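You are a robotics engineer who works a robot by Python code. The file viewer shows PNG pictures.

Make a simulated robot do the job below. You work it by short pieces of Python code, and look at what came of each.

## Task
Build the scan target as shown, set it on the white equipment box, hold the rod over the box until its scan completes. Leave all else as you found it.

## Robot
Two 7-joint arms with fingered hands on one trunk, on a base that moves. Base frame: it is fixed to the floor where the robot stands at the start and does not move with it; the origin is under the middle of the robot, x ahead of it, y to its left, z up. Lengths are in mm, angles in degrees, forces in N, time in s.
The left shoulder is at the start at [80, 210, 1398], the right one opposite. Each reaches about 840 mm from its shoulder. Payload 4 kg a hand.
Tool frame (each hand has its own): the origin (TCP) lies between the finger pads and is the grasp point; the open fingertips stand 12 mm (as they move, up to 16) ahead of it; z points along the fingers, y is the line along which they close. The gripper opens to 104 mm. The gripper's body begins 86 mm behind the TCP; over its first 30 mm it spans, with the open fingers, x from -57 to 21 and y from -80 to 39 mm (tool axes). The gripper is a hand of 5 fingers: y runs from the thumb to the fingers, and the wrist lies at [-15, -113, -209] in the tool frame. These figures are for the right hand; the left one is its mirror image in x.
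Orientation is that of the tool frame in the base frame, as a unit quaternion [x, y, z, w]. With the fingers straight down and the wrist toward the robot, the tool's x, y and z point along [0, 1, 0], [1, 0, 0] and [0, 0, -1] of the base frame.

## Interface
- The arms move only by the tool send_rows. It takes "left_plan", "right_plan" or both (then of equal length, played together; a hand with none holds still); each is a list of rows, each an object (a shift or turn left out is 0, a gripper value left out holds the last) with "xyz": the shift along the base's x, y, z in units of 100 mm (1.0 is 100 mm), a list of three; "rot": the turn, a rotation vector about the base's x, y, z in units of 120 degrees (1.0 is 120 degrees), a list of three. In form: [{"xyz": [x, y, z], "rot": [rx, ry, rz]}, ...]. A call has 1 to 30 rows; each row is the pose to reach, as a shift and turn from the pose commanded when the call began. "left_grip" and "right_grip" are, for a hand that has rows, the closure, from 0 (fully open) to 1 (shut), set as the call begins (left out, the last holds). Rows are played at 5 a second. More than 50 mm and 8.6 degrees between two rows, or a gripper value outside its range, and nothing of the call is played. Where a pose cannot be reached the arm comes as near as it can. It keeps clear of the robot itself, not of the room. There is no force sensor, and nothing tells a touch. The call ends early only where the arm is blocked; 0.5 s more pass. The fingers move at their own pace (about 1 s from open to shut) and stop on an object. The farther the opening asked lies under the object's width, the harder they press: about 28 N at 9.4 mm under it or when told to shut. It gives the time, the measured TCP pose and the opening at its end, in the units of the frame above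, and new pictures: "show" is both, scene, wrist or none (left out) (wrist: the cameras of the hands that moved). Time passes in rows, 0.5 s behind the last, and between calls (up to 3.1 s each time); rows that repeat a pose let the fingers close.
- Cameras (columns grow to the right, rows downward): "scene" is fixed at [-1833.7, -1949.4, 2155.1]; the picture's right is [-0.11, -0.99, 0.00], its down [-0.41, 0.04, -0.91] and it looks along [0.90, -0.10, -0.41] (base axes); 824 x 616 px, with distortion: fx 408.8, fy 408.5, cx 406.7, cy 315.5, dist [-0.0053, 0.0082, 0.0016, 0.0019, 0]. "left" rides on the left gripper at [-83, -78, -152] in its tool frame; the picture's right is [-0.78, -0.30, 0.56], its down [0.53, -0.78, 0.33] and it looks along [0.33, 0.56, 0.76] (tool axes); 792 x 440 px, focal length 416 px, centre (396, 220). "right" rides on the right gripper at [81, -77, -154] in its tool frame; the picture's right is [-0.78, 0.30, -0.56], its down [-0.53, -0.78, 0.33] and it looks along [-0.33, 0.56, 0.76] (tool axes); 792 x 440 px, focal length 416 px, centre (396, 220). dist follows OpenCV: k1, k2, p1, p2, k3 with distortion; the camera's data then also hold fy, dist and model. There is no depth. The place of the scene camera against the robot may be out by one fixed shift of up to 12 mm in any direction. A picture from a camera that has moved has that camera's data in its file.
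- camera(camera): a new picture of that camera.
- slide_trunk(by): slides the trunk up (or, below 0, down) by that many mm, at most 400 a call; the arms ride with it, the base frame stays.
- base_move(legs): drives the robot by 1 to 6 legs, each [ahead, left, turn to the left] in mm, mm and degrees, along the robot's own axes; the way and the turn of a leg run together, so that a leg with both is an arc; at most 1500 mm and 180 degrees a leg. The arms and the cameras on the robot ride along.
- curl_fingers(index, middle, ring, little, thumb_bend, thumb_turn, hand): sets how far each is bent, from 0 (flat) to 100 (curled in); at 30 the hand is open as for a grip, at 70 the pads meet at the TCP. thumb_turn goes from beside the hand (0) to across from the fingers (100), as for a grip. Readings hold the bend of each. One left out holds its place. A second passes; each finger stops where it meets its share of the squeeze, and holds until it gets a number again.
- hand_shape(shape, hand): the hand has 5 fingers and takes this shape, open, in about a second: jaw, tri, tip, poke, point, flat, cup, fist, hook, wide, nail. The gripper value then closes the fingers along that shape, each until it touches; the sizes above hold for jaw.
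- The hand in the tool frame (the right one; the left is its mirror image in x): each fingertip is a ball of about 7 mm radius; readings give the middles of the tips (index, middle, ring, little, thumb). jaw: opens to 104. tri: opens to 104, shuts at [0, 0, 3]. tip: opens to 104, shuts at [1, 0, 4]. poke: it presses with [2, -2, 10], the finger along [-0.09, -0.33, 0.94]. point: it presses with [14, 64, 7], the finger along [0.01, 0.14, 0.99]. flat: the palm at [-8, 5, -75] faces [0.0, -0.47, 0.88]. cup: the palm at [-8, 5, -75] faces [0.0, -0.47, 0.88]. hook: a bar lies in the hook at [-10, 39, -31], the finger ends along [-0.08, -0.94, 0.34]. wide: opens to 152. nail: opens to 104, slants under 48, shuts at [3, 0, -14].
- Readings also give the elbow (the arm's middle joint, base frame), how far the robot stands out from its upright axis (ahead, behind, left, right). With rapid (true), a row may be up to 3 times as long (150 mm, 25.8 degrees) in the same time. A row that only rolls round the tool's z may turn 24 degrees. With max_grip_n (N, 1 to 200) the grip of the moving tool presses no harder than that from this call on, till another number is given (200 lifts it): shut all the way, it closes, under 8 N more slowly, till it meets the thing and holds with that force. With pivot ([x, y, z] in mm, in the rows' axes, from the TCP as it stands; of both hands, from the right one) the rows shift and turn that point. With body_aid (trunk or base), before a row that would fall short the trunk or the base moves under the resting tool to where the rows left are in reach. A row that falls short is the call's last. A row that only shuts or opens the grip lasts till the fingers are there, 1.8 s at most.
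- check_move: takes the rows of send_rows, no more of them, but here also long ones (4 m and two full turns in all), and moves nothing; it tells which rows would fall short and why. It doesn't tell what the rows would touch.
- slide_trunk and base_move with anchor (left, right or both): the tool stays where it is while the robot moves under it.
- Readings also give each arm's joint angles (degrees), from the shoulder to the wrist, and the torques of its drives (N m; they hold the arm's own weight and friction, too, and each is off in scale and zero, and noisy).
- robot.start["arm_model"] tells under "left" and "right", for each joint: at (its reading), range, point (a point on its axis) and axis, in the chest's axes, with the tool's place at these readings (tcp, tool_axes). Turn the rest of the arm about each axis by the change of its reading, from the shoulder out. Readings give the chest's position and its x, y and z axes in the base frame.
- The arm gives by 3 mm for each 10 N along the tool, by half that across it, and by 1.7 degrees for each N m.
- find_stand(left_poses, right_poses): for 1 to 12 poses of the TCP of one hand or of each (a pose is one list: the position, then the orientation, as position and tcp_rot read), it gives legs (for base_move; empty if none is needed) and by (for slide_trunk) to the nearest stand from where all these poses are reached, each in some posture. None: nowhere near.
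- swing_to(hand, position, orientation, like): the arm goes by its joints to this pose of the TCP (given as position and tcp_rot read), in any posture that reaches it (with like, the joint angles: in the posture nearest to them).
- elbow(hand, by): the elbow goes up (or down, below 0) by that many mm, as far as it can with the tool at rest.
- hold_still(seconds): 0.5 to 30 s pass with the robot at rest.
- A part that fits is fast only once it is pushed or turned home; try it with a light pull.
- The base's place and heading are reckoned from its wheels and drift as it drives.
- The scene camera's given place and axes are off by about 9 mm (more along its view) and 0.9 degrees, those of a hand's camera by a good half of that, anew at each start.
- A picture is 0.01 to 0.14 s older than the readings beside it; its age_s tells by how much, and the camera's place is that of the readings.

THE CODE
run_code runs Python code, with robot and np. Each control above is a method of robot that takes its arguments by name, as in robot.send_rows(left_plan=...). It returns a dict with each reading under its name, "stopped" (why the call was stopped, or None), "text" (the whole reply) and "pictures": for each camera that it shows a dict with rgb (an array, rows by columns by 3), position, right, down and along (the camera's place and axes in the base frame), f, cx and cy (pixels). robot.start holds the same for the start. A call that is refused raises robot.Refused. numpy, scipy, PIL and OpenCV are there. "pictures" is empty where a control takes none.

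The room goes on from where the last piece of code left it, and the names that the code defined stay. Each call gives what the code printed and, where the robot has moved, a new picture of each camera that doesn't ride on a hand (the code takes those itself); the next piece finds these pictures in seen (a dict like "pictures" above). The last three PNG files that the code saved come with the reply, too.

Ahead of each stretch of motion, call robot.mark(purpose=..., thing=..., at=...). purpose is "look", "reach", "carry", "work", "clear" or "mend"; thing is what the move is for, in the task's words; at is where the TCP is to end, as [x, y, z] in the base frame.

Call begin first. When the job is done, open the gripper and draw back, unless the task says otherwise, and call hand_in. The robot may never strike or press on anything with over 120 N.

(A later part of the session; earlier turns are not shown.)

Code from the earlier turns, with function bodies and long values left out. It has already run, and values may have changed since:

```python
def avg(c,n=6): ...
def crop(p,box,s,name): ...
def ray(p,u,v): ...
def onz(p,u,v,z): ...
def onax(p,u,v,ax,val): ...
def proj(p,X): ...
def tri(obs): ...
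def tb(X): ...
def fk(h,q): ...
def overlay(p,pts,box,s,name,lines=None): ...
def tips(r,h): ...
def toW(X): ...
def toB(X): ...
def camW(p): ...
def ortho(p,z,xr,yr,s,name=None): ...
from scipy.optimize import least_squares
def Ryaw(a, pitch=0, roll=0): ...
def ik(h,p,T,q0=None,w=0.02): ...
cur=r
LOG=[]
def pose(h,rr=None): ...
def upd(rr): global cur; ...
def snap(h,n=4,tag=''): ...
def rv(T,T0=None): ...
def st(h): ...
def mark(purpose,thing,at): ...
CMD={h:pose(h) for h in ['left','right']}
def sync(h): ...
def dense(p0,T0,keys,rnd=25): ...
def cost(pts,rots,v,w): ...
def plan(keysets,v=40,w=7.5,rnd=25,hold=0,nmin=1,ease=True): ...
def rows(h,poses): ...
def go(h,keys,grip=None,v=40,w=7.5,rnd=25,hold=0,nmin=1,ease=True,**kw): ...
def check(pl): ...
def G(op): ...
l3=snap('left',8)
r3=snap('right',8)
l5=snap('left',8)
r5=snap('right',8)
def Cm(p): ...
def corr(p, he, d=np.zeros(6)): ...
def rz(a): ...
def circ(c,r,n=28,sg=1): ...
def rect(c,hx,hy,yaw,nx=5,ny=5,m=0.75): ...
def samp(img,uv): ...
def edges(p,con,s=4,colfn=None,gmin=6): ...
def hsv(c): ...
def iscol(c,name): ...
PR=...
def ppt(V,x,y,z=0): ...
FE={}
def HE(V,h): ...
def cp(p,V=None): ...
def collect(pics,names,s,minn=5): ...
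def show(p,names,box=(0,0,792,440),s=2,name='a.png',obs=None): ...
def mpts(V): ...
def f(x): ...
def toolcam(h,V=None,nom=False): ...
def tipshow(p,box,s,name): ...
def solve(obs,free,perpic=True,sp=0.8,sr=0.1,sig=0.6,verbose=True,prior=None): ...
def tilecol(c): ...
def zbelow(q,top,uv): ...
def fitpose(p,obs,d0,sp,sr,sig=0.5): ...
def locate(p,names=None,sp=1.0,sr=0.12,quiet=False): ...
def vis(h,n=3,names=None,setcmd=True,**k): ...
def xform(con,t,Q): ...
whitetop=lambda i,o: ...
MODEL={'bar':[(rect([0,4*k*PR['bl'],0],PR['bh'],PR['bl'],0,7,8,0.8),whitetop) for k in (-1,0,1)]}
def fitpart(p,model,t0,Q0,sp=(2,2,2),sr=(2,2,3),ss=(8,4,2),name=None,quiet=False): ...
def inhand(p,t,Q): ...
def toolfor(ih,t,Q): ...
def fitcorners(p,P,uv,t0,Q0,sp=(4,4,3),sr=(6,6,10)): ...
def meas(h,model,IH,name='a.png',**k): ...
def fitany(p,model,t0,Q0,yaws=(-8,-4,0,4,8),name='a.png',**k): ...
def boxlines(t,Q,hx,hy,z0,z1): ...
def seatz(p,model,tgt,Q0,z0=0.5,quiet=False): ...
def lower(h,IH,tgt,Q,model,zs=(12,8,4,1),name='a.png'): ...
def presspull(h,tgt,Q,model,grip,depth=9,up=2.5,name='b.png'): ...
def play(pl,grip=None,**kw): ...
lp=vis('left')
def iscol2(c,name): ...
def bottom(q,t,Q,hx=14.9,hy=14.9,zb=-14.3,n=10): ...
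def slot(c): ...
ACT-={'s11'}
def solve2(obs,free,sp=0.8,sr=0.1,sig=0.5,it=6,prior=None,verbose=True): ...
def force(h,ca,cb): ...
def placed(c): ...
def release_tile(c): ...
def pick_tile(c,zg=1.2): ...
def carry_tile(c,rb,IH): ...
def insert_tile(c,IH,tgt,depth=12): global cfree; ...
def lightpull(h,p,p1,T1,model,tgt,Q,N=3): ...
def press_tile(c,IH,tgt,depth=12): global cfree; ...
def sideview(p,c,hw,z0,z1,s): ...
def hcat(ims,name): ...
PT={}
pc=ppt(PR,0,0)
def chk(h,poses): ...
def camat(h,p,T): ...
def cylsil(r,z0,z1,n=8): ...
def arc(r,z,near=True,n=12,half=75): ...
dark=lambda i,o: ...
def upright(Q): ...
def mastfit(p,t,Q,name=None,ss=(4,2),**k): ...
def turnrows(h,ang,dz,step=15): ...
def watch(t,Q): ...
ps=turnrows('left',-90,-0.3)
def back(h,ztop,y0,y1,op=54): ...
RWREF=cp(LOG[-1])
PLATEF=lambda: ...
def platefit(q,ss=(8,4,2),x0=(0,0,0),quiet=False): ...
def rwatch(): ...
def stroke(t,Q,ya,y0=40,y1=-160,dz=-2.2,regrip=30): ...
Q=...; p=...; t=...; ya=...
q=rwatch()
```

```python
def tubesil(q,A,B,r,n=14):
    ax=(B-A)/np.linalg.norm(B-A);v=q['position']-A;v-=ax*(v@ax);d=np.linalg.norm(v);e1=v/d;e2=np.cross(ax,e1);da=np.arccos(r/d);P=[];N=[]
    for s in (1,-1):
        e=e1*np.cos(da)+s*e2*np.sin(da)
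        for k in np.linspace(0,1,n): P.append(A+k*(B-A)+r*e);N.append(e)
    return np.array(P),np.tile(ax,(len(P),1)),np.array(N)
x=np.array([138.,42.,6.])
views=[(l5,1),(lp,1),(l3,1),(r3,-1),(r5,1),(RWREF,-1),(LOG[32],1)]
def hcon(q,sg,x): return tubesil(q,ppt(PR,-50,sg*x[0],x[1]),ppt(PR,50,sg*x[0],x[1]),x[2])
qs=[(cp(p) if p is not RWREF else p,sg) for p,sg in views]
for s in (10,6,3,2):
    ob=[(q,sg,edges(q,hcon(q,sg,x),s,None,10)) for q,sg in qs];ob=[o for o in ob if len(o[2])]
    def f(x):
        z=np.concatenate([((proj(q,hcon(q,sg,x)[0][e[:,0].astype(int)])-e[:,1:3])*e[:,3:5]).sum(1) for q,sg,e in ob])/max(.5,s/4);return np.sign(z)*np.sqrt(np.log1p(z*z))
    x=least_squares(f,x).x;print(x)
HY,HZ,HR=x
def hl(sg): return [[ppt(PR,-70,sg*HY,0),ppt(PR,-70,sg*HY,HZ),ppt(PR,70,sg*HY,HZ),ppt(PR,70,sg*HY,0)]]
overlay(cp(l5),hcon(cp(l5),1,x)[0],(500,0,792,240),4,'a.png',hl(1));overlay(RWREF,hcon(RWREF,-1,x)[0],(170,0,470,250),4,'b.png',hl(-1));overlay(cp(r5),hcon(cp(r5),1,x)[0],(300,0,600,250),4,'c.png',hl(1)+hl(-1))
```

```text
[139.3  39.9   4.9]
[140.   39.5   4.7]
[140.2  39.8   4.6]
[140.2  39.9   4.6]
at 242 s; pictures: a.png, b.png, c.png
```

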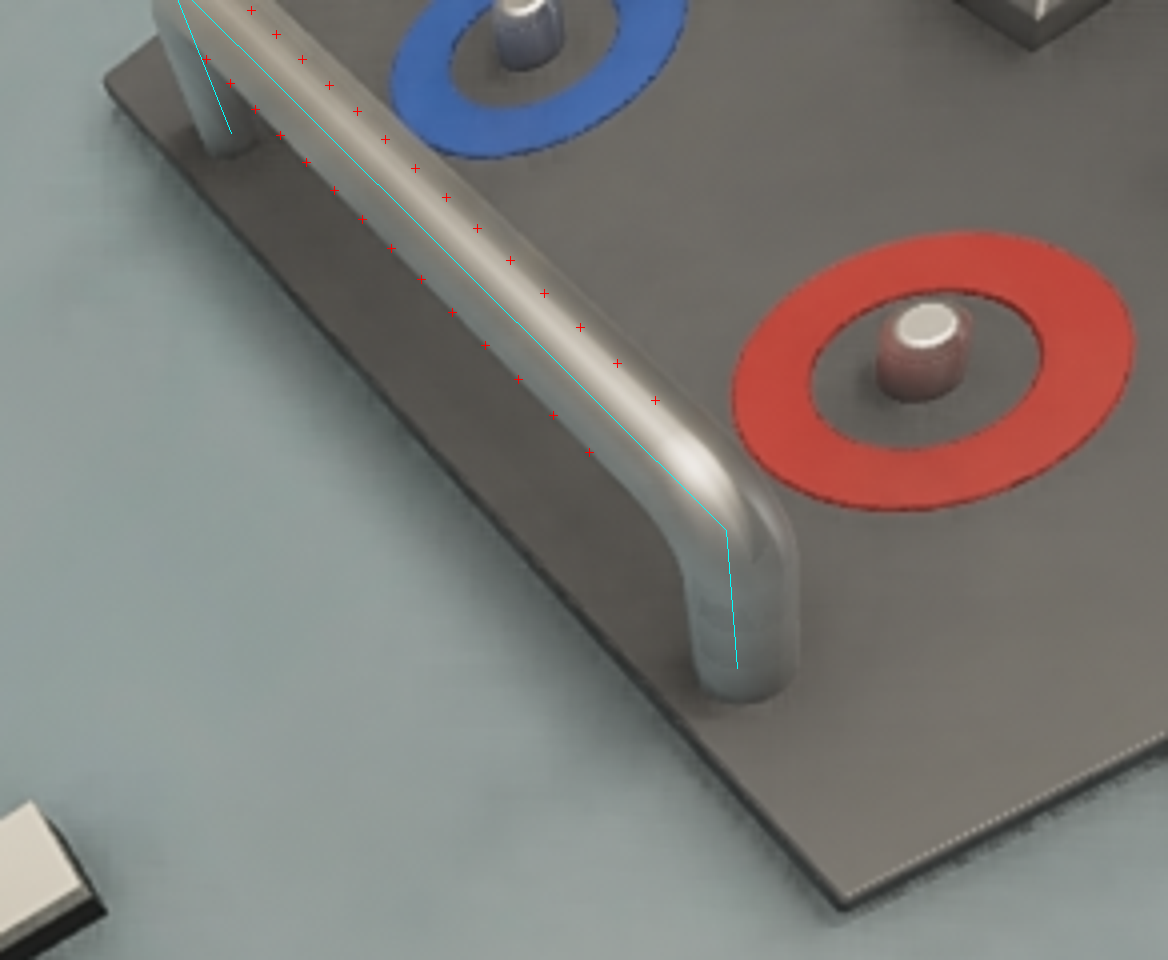

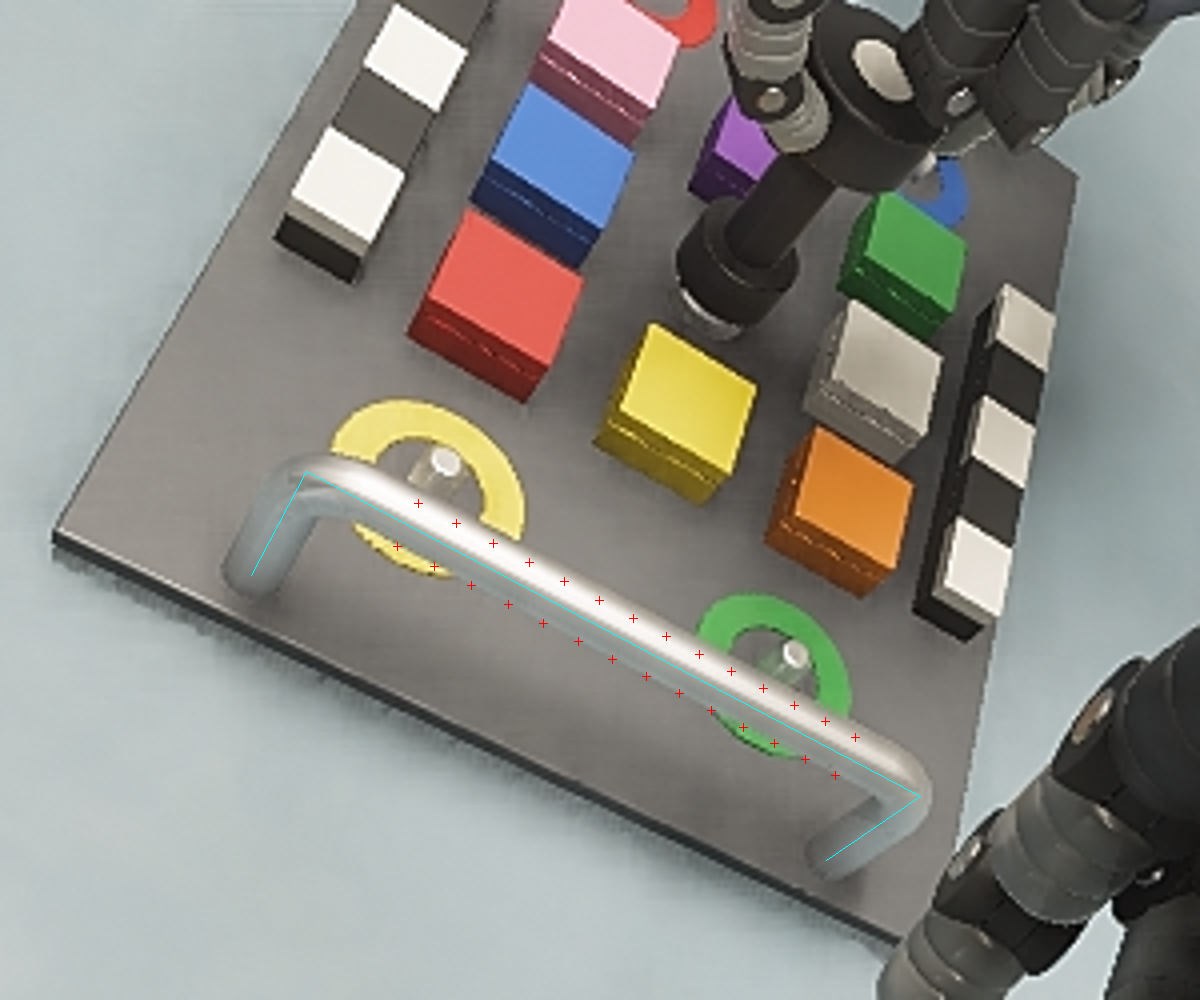

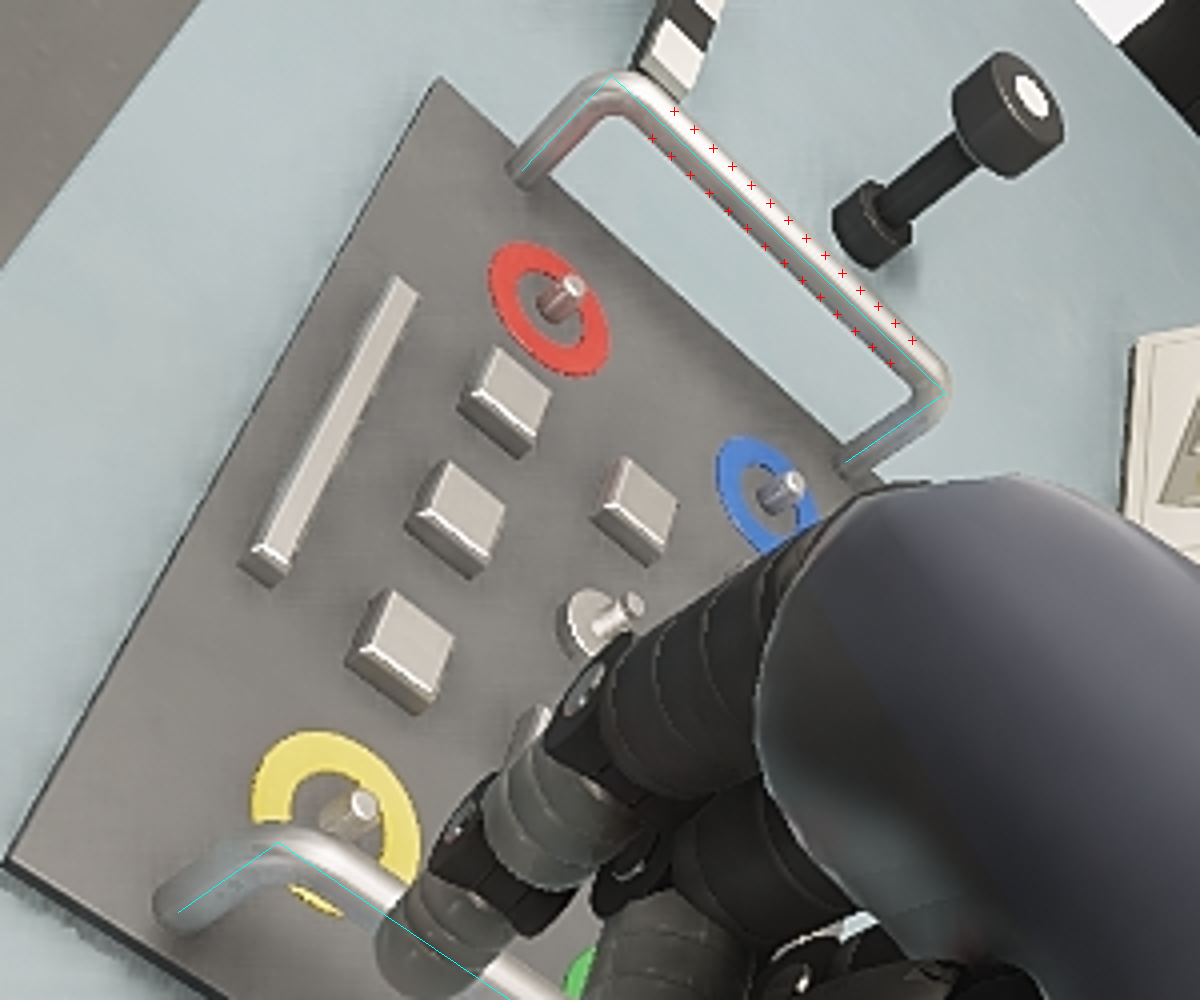

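```python
HY,HZ,HR=139.8,41.0,6.0
Th=Ryaw(90+PR['pa'],15);gh=ppt(PR,30,-HY,HZ)-Th@[0,-1,2.5]
def backrows(ztop,y0,y1,n):
    sp=np.ones(n-1);sp[0]=sp[-1]=0.5;s=np.r_[0,np.cumsum(sp)/sp.sum()]
    def tp(a): T=Ryaw(a);return np.r_[pc[:2],ztop-5.5]-T@np.array([-0.8,-0.6,0]),T
    return [tp(y0+(y1-y0)*k) for k in s]
pl=plan({'right':[(gh-Th@[0,0,60],Th),(gh-Th@[0,0,22],Th)]},rnd=25,nmin=11)
pl['left']=backrows(t[2],-160,10,len(pl['right']));check(pl)
mark('reach','scan target plate handle',gh)
play(pl,{'left':G(54),'right':G(36)},max_grip_n=200)
pr=vis('right');overlay(cp(pr),[],(200,0,600,440),2.5,'a.png',hl(-1))
```

```text
every row is in reach
left fingertips at the last pose, as now bent (base frame): [[159.0, -3970.0, 933.0], [174.0, -3962.0, 934.0], [180.0, -3932.0, 1002.0], [190.0, -3926.0, 1008.0], [149.0, -3924.0, 934.0]]
right fingertips at the last pose, as now bent (base frame): [[47.0, -3998.0, 925.0], [9.0, -4015.0, 968.0], [7.0, -4032.0, 974.0], [7.0, -4043.0, 981.0], [0.0, -4008.0, 914.0]]
loc right n 355 med 0.15 d [-1.87, 1.08, 0.37, -0.12, -0.18, -0.1] sd [0.22, 0.13, 0.22] tcp [ 491.2 -173.2  923.2] rot [11.32, -12.0, 88.12] cmd- [ 2.  -2.3  1.9]
at 245 s; pictures: scene, a.png
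```

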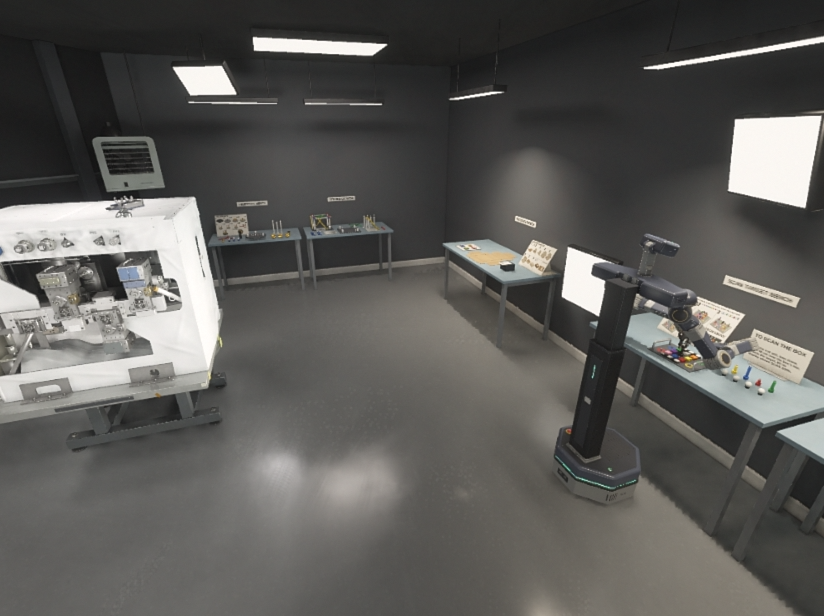

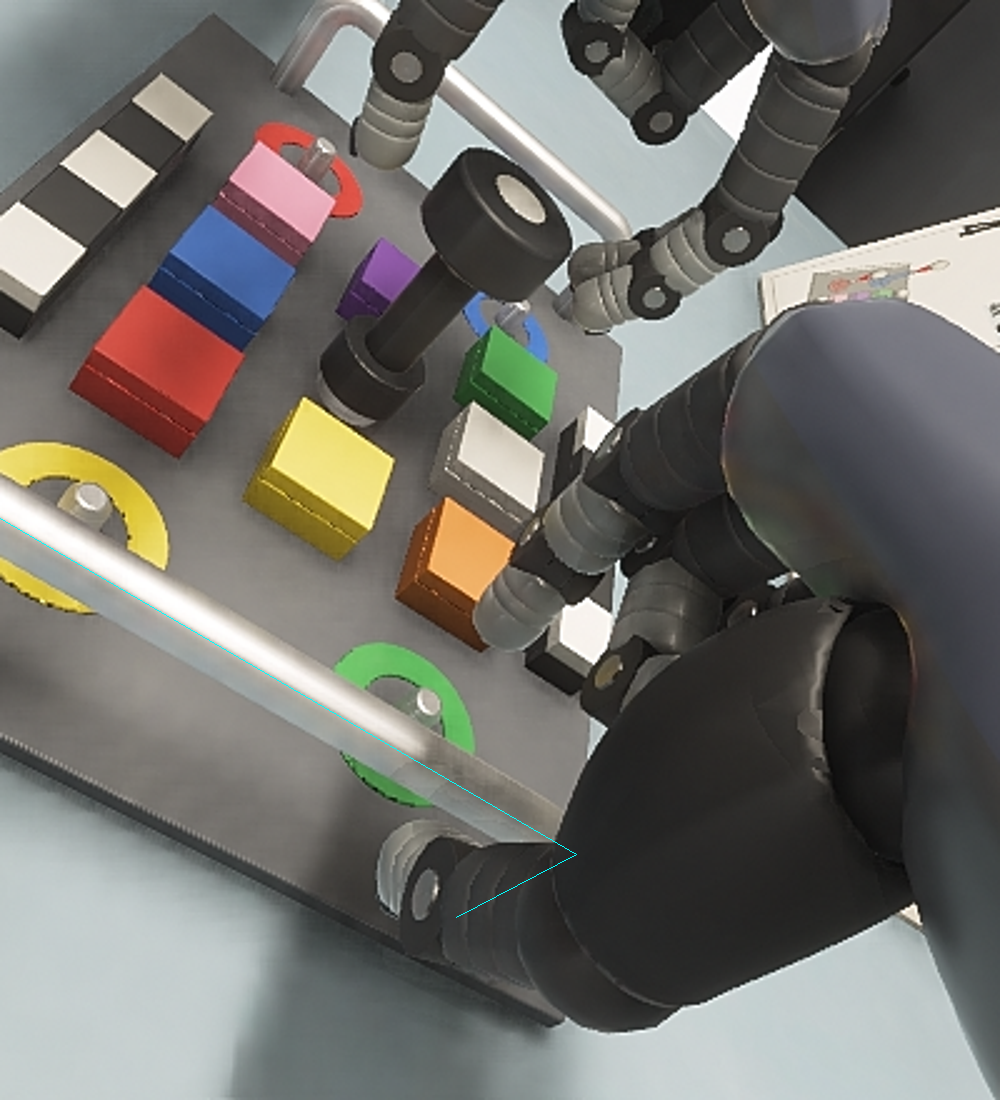

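```python
HY,HZ=139.5,41.8;gh=ppt(PR,30,-HY,HZ)-Th@[0,-1,2.5]
go('right',[(gh,Th)],v=12)
p=vis('left',quiet=True);T=Ryaw(10);g=np.r_[pc[:2],t[2]-5.5]-T@np.array([-0.8,-0.6,0])
play({'left':[(g,T)],'right':[CMD['right']]},{'left':G(29),'right':G(5)})
pr=vis('right',setcmd=False);RWREF=cp(pr);print(cur['right_opening']);cr=cur;mastfit(pr,t,upright(Q))
mark('work','mast',g)
ps=turnrows('left',-170,-2,15);print(chk('left',ps)[0])
play({'left':ps});st('left')
def look2():
    global t,Q
    q=rwatch();x=platefit(q);crop(q,(200,0,600,440),2.5,'c.png')
    p=vis('left',setcmd=False);t,Q=mastfit(p,t,upright(Q),'a.png');print(' open',cur['left_opening'],'tq',cur['left_joint torques'],cur['left_fingertips'][0],cur['left_fingertips'][1],cur['left_fingertips'][4],'right force',force('right',cr,cur))
    pr=vis('right',setcmd=False,quiet=True);mastfit(pr,t,Q)
look2()
```

```text
loc right n 327 med 0.16 d [-0.62, 0.17, 0.4, -0.13, -0.15, -0.08] sd [0.2, 0.13, 0.21] tcp [ 492.5 -170.2  904.1] rot [11.45, -11.99, 88.1] cmd- [0.8 0.7 0.5]
14.1
 mast top [-0.14, -0.89, 82.34] foot [-0.35, -1.11, 6.34]
every row is in reach
left tcp [467.  -30.1 935. ] rot [  -0.6    0.1 -159.5] open 31.6 q [-6.5, 74.7, -92.8, 33.4, 115.9, -94.9, -121.5] t 250.0
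 plate moved [0.44, -0.25, 0.0] n 332 med 0.15
loc left n 238 med 0.19 d [0.17, 1.61, 0.42, -0.02, -0.1, -0.06] sd [0.24, 0.19, 0.16] tcp [466.1 -30.8 934.4] rot [-0.47, -0.06, -159.69] cmd- [0.  0.1 0.1]
 mast top [-0.19, 0.05, 81.59] foot [0.4, 0.74, 5.6]
 open 31.6 tq [-0.37, 18.77, 1.95, 1.31, 0.5, -0.76, -0.2] [-7.9, 23.6, 4.2] [8.2, 22.4, 3.4] [1.8, -24.2, 2.8] right force [-1.7  0.2 -1.1]
 mast top [-0.36, -0.86, 82.0] foot [-0.31, -1.24, 6.0]
at 250 s; pictures: scene, c.png, a.png
```

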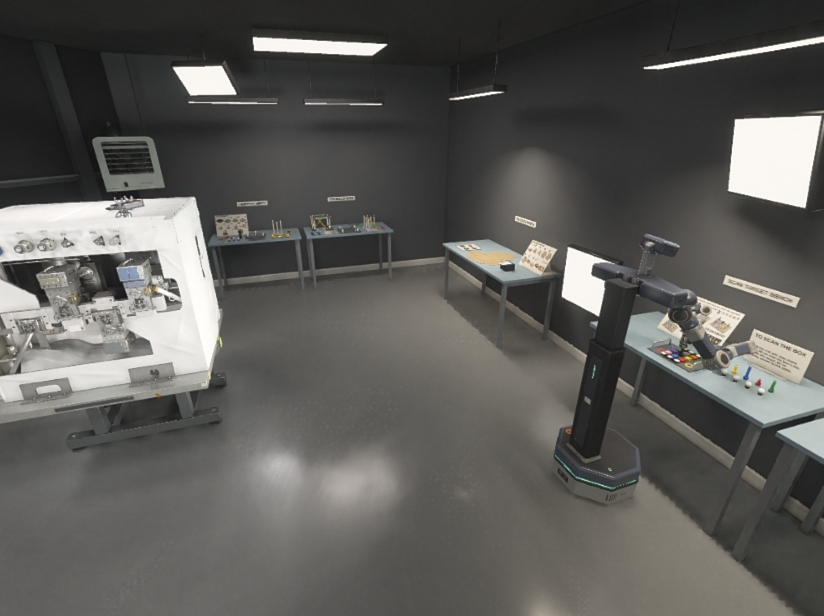

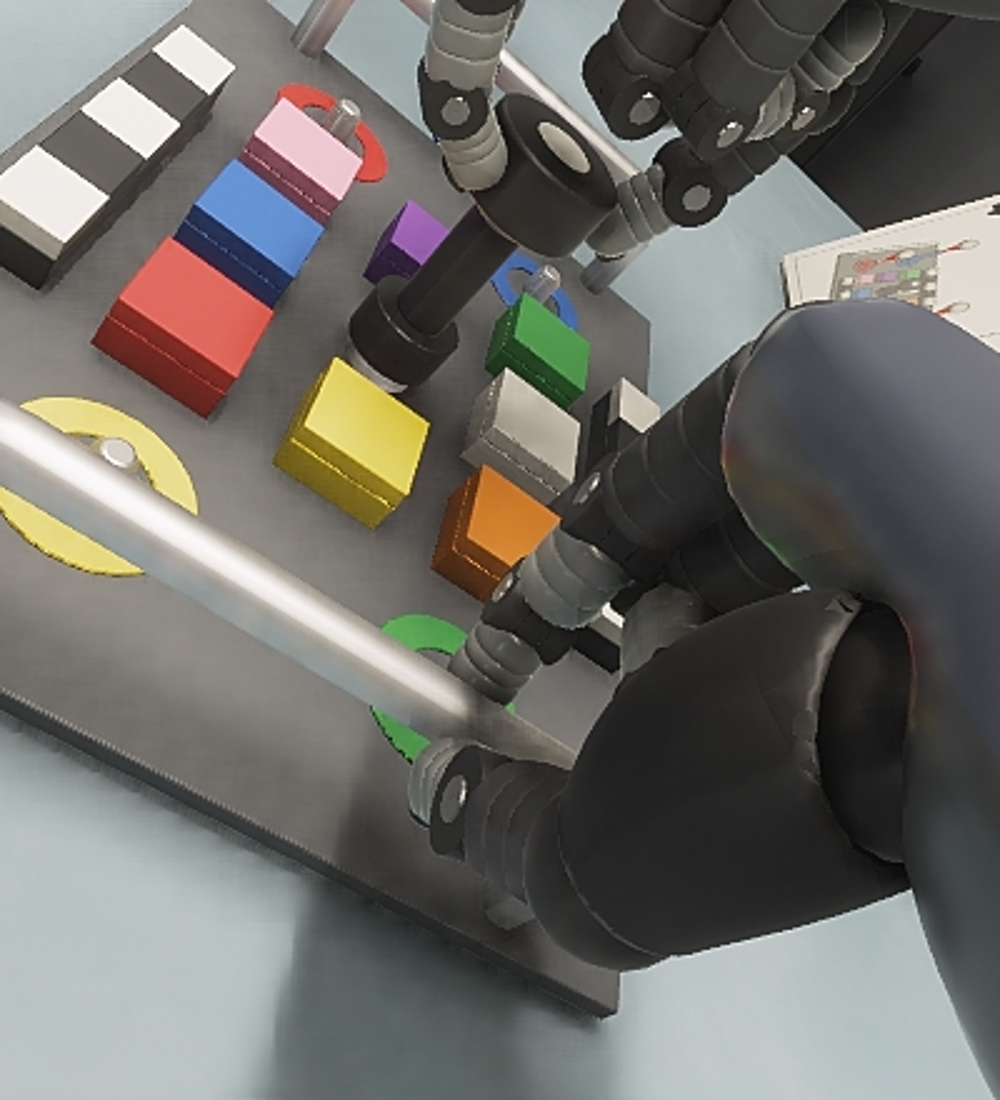

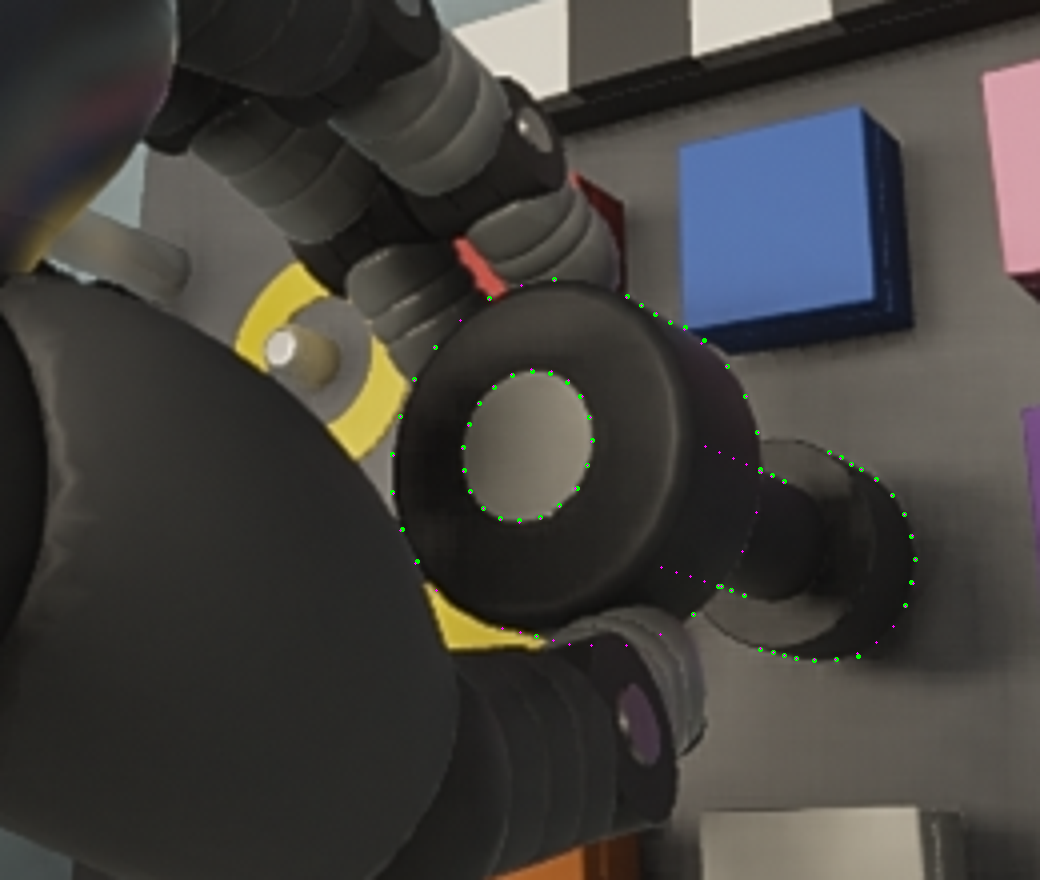

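```python
def mastz(p):
    t,Q=fitpart(p,MODEL['mast'],pc+[0,0,81.7],np.eye(3),sp=(.05,.05,3),sr=(.02,.02,.01),ss=(4,2),quiet=True);return round(t[2]-pc[2],2)
print([(p['i'],p['h'][0],mastz(p)) for p in LOG[-16:] if 'vt' in p])
play({'left':backrows(t[2],-160,10,11)},{'left':G(54)})
p=vis('left',quiet=True);T=Ryaw(10);g=np.r_[pc[:2],t[2]-5.5]-T@np.array([-0.8,-0.6,0]);pr=vis('right',setcmd=False,quiet=True);print('free',mastz(p),mastz(pr),cur['left_joint torques'])
play({'left':[(g,T)]},{'left':G(26)});c0=cur;print(cur['left_joint torques'],cur['left_fingertips'])
play({'left':turnrows('left',-40,-0.5,12)});st('left');print(cur['left_joint torques'],cur['left_fingertips'])
look2();print(mastz(LOG[-2]),mastz(LOG[-1]))
```

```text
[(110, 'l', np.float64(84.13)), (112, 'l', np.float64(83.46)), (113, 'l', np.float64(83.39)), (115, 'l', np.float64(82.71)), (116, 'l', np.float64(82.72)), (118, 'l', np.float64(81.97)), (120, 'r', np.float64(81.95)), (121, 'l', np.float64(82.07)), (122, 'r', np.float64(82.0)), (124, 'l', np.float64(81.53)), (125, 'r', np.float64(81.64))]
free 81.56 81.6 [-0.62, 14.07, 2.9, 2.67, -0.58, -0.16, -0.18]
[-0.1, 13.76, 3.25, 2.58, -0.83, -0.01, -0.14] [[-8.8, 22.9, 3.9], [9.4, 22.8, 3.3], [25.2, -7.7, -56.0], [35.8, -8.4, -62.5], [0.1, -24.8, 3.2]]
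left tcp [466.7 -30.2 937.4] rot [  0.3  -0.2 -29.4] open 30.9 q [23.1, 60.2, -96.4, 95.8, 30.6, -62.8, 53.1] t 255.0
[0.43, 12.56, 3.54, 2.08, -0.7, 0.14, -0.45] [[-8.1, 22.1, 4.1], [10.0, 20.7, 3.4], [25.2, -4.4, -64.5], [37.3, -6.2, -69.9], [-5.4, -22.9, 3.3]]
 plate moved [0.26, -0.64, -0.03] n 334 med 0.21
loc left n 266 med 0.16 d [0.75, 0.16, 0.22, 0.02, 0.01, -0.16] sd [0.21, 0.19, 0.16] tcp [466.8 -29.8 936.9] rot [0.29, -0.01, -29.73] cmd- [ 0.6  0.5 -1.1]
 mast top [0.63, 0.17, 80.93] foot [-0.33, -0.27, 4.94]
 open 30.9 tq [0.43, 12.56, 3.54, 2.08, -0.7, 0.14, -0.45] [-8.1, 22.1, 4.1] [10.0, 20.7, 3.4] [-5.4, -22.9, 3.3] right force [ 0.  -0.4  0.3]
 mast top [-0.22, -0.9, 81.93] foot [-0.3, -1.09, 5.93]
81.68 81.57
at 255 s; pictures: scene, c.png, a.png
```

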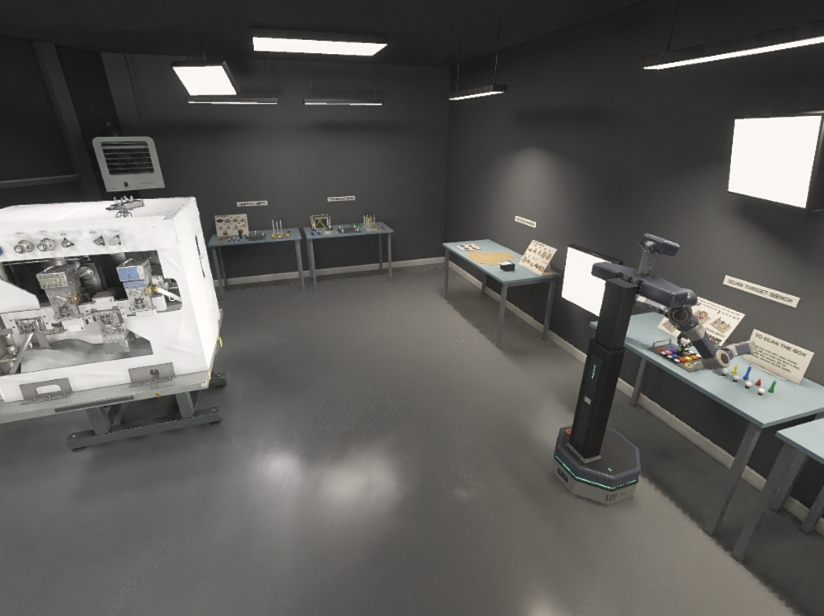

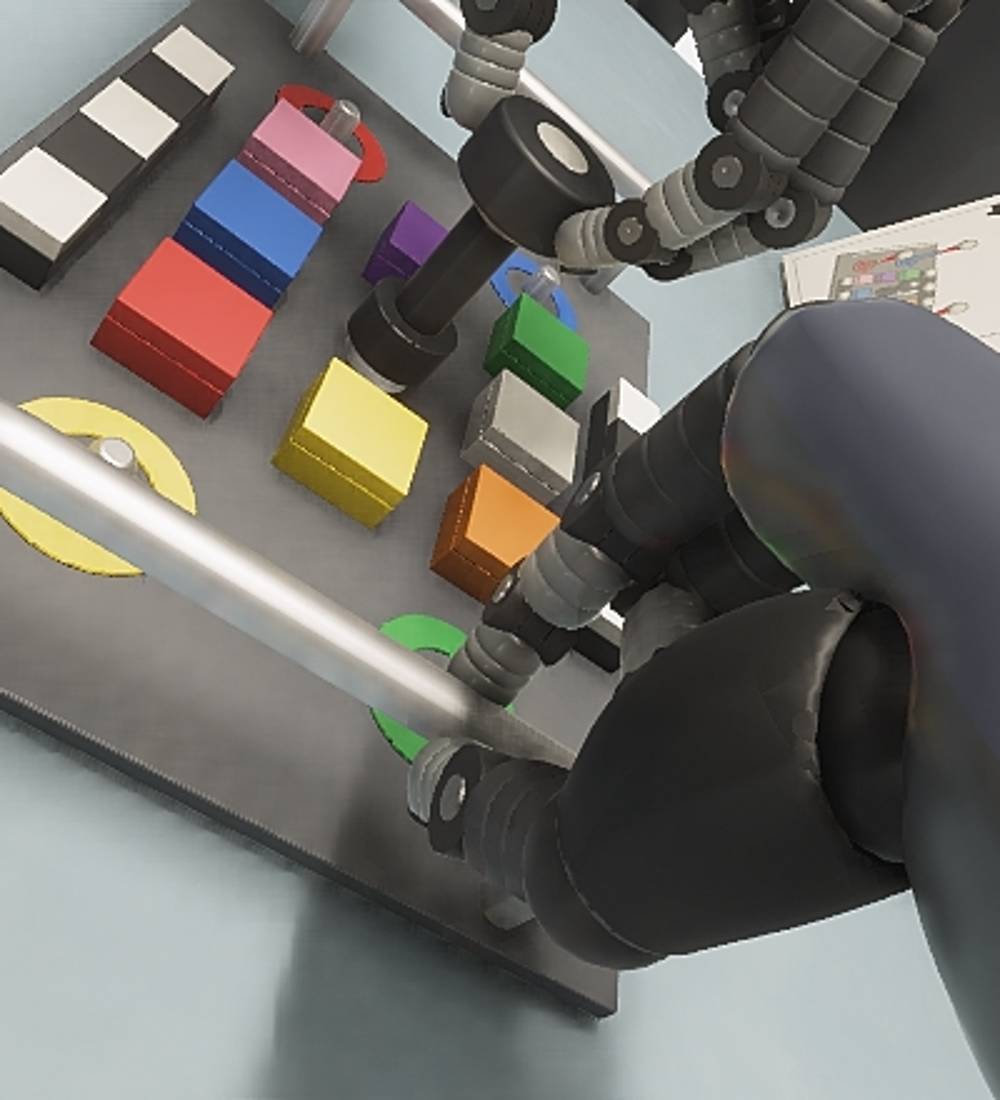

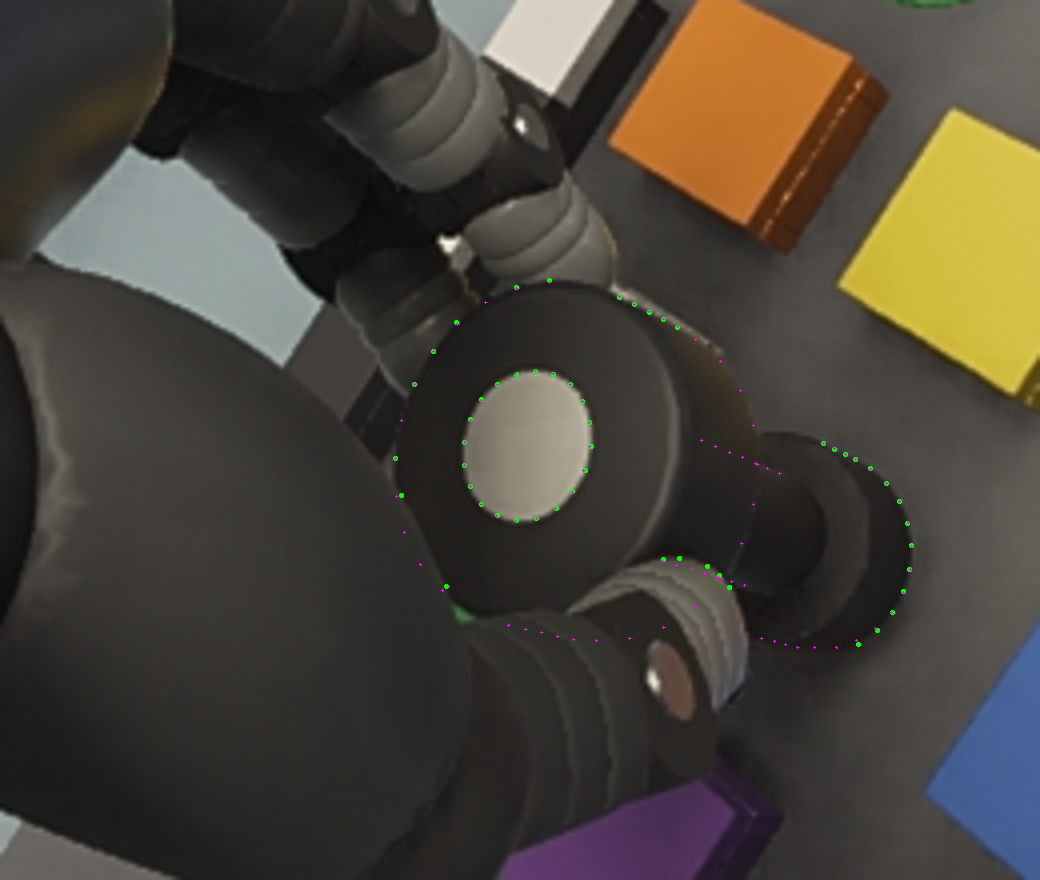

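```python
import inspect
print(st('left'));print(st('right'))
print(cur.keys())
```

```text
left tcp [466.7 -30.2 937.4] rot [  0.3  -0.2 -29.4] open 30.9 q [23.1, 60.2, -96.4, 95.8, 30.6, -62.8, 53.1] t 255.0
None
right tcp [ 493.2 -170.3  904.3] rot [ 11.6 -12.2  88.3] open 10.8 q [48.5, 44.6, -64.0, 62.6, 91.3, -83.1, -88.9] t 255.0
None
dict_keys(['stopped', 'text', 'clock', 'left_position', 'left_tcp_rot', 'left_opening', 'left_shape', 'left_bend', 'left_fingertips', 'left_joint angles', 'left_joint torques', 'left_elbow', 'right_position', 'right_tcp_rot', 'right_opening', 'right_shape', 'right_bend', 'right_fingertips', 'right_joint angles', 'right_joint torques', 'right_elbow', "left joints allow a turn about the tool's z of", 'trunk travel left (down, up)', 'robot x, y, heading', 'stands out', 'chest position', 'chest axes', 'pictures'])
at 255 s; pictures: none, as the robot has not moved
```

```python
mark('work','mast',CMD['left'][0])
print(cur['left_joint torques'],cur['left_fingertips'])
play({'left':turnrows('left',-30,0,10)})
look2()
p=vis('left',setcmd=False,quiet=True);print(mastz(p));st('left')
```

```text
[0.43, 12.56, 3.54, 2.08, -0.7, 0.14, -0.45] [[-8.1, 22.1, 4.1], [10.0, 20.7, 3.4], [25.2, -4.4, -64.5], [37.3, -6.2, -69.9], [-5.4, -22.9, 3.3]]
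 plate moved [0.05, -0.45, -0.01] n 326 med 0.16
loc left n 276 med 0.20 d [0.86, 2.19, 0.14, -0.02, 0.02, -0.08] sd [0.23, 0.21, 0.17] tcp [471.3 -26.9 937.1] rot [0.21, -0.76, -59.69] cmd- [-3.9 -2.9 -1.4]
 mast top [-0.11, -0.12, 81.7] foot [-0.75, 0.17, 5.7]
 open 28.6 tq [-2.1, 9.96, 2.44, 4.3, 0.75, 0.72, 0.08] [-8.3, 22.8, 4.0] [8.8, 18.7, 2.8] [5.1, -19.8, 2.1] right force [-0.4 -1.1  0. ]
 mast top [-0.3, -1.15, 82.0] foot [-0.29, -1.11, 6.0]
81.53
left tcp [470.8 -25.5 936.9] rot [  0.2  -0.7 -59.5] open 28.6 q [27.0, 70.1, -101.7, 90.1, 62.3, -42.0, 10.9] t 256.5
at 256 s; pictures: scene, c.png, a.png
```

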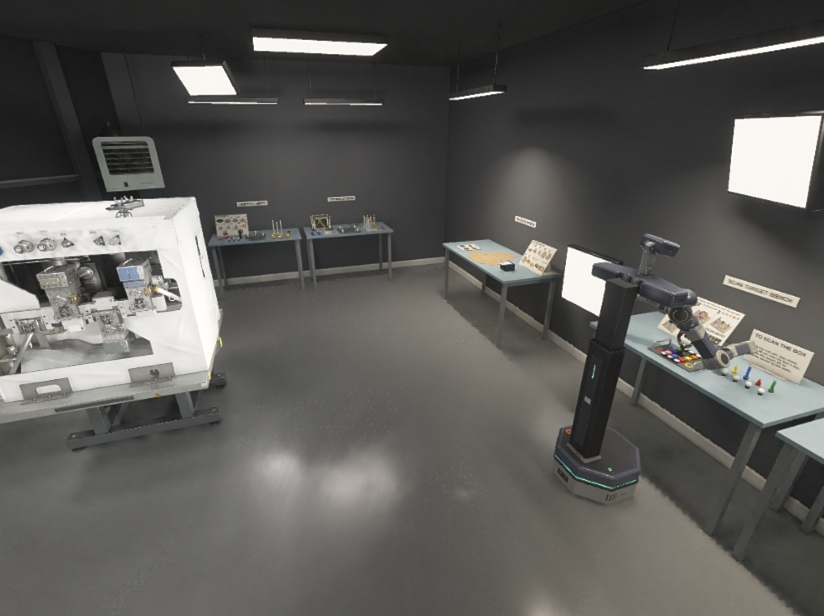

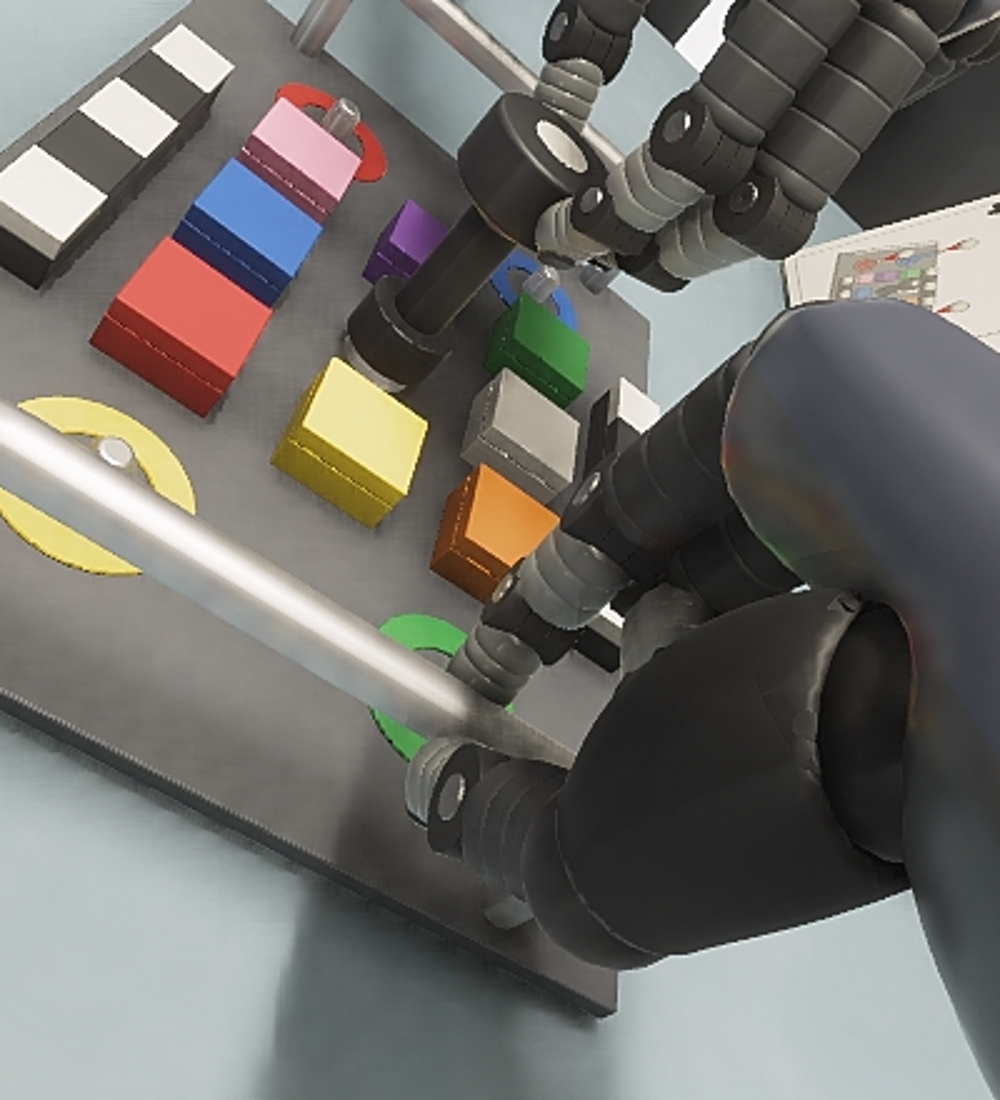

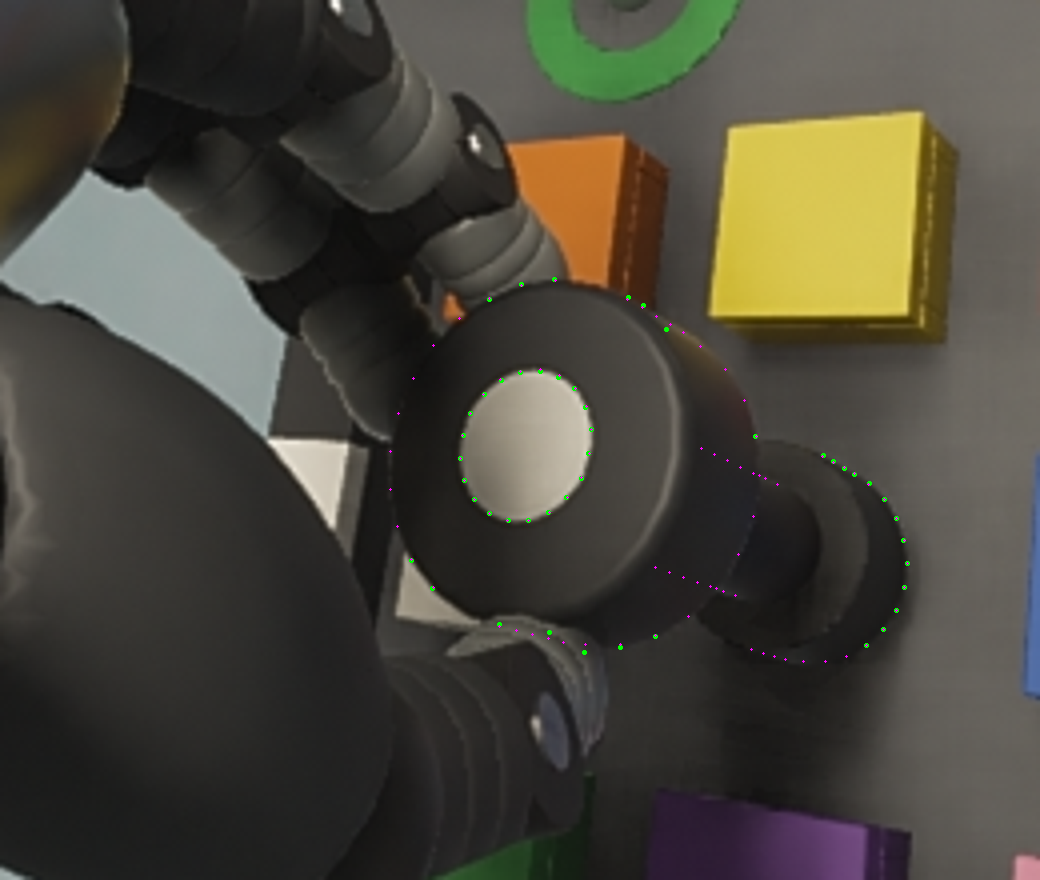

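```python
q=snap('right',8)
u,v=proj(cp(q),pc+[0,0,8]);print(u,v)
crop(q,(int(u-40),int(v-40),int(u+40),int(v+40)),12,'a.png')
print(PT)
print(MODEL.keys(),ACT)
```

```text
356.9330377112011 136.5388228379086
{'yellow': array([ 600., -263.,  909.]), 'blue': array([ 599.2, -328.3,  938.2]), 'red': array([ 595.8, -391.1,  896.3]), 'green': array([ 597.1, -457.6,  920.9])}
dict_keys(['bar', 'red', 'orange', 'yellow', 'green', 'blue', 'purple', 'pink', 'white', 'mast']) {'p_green', 'p_purple', 'pb1_1', 'ro_red', 'ri_green', 'pb2_1', 'ro_blue', 'pb2_-1', 'p_red', 'ri_yellow', 'ri_red', 'pb2_0', 'p_orange', 'ri_blue', 'p_pink', 'p_blue', 'p_white', 'ro_green', 'p_yellow', 'ro_yellow', 'pb1_-1', 'pb1_0'}
at 256 s; pictures: a.png
```

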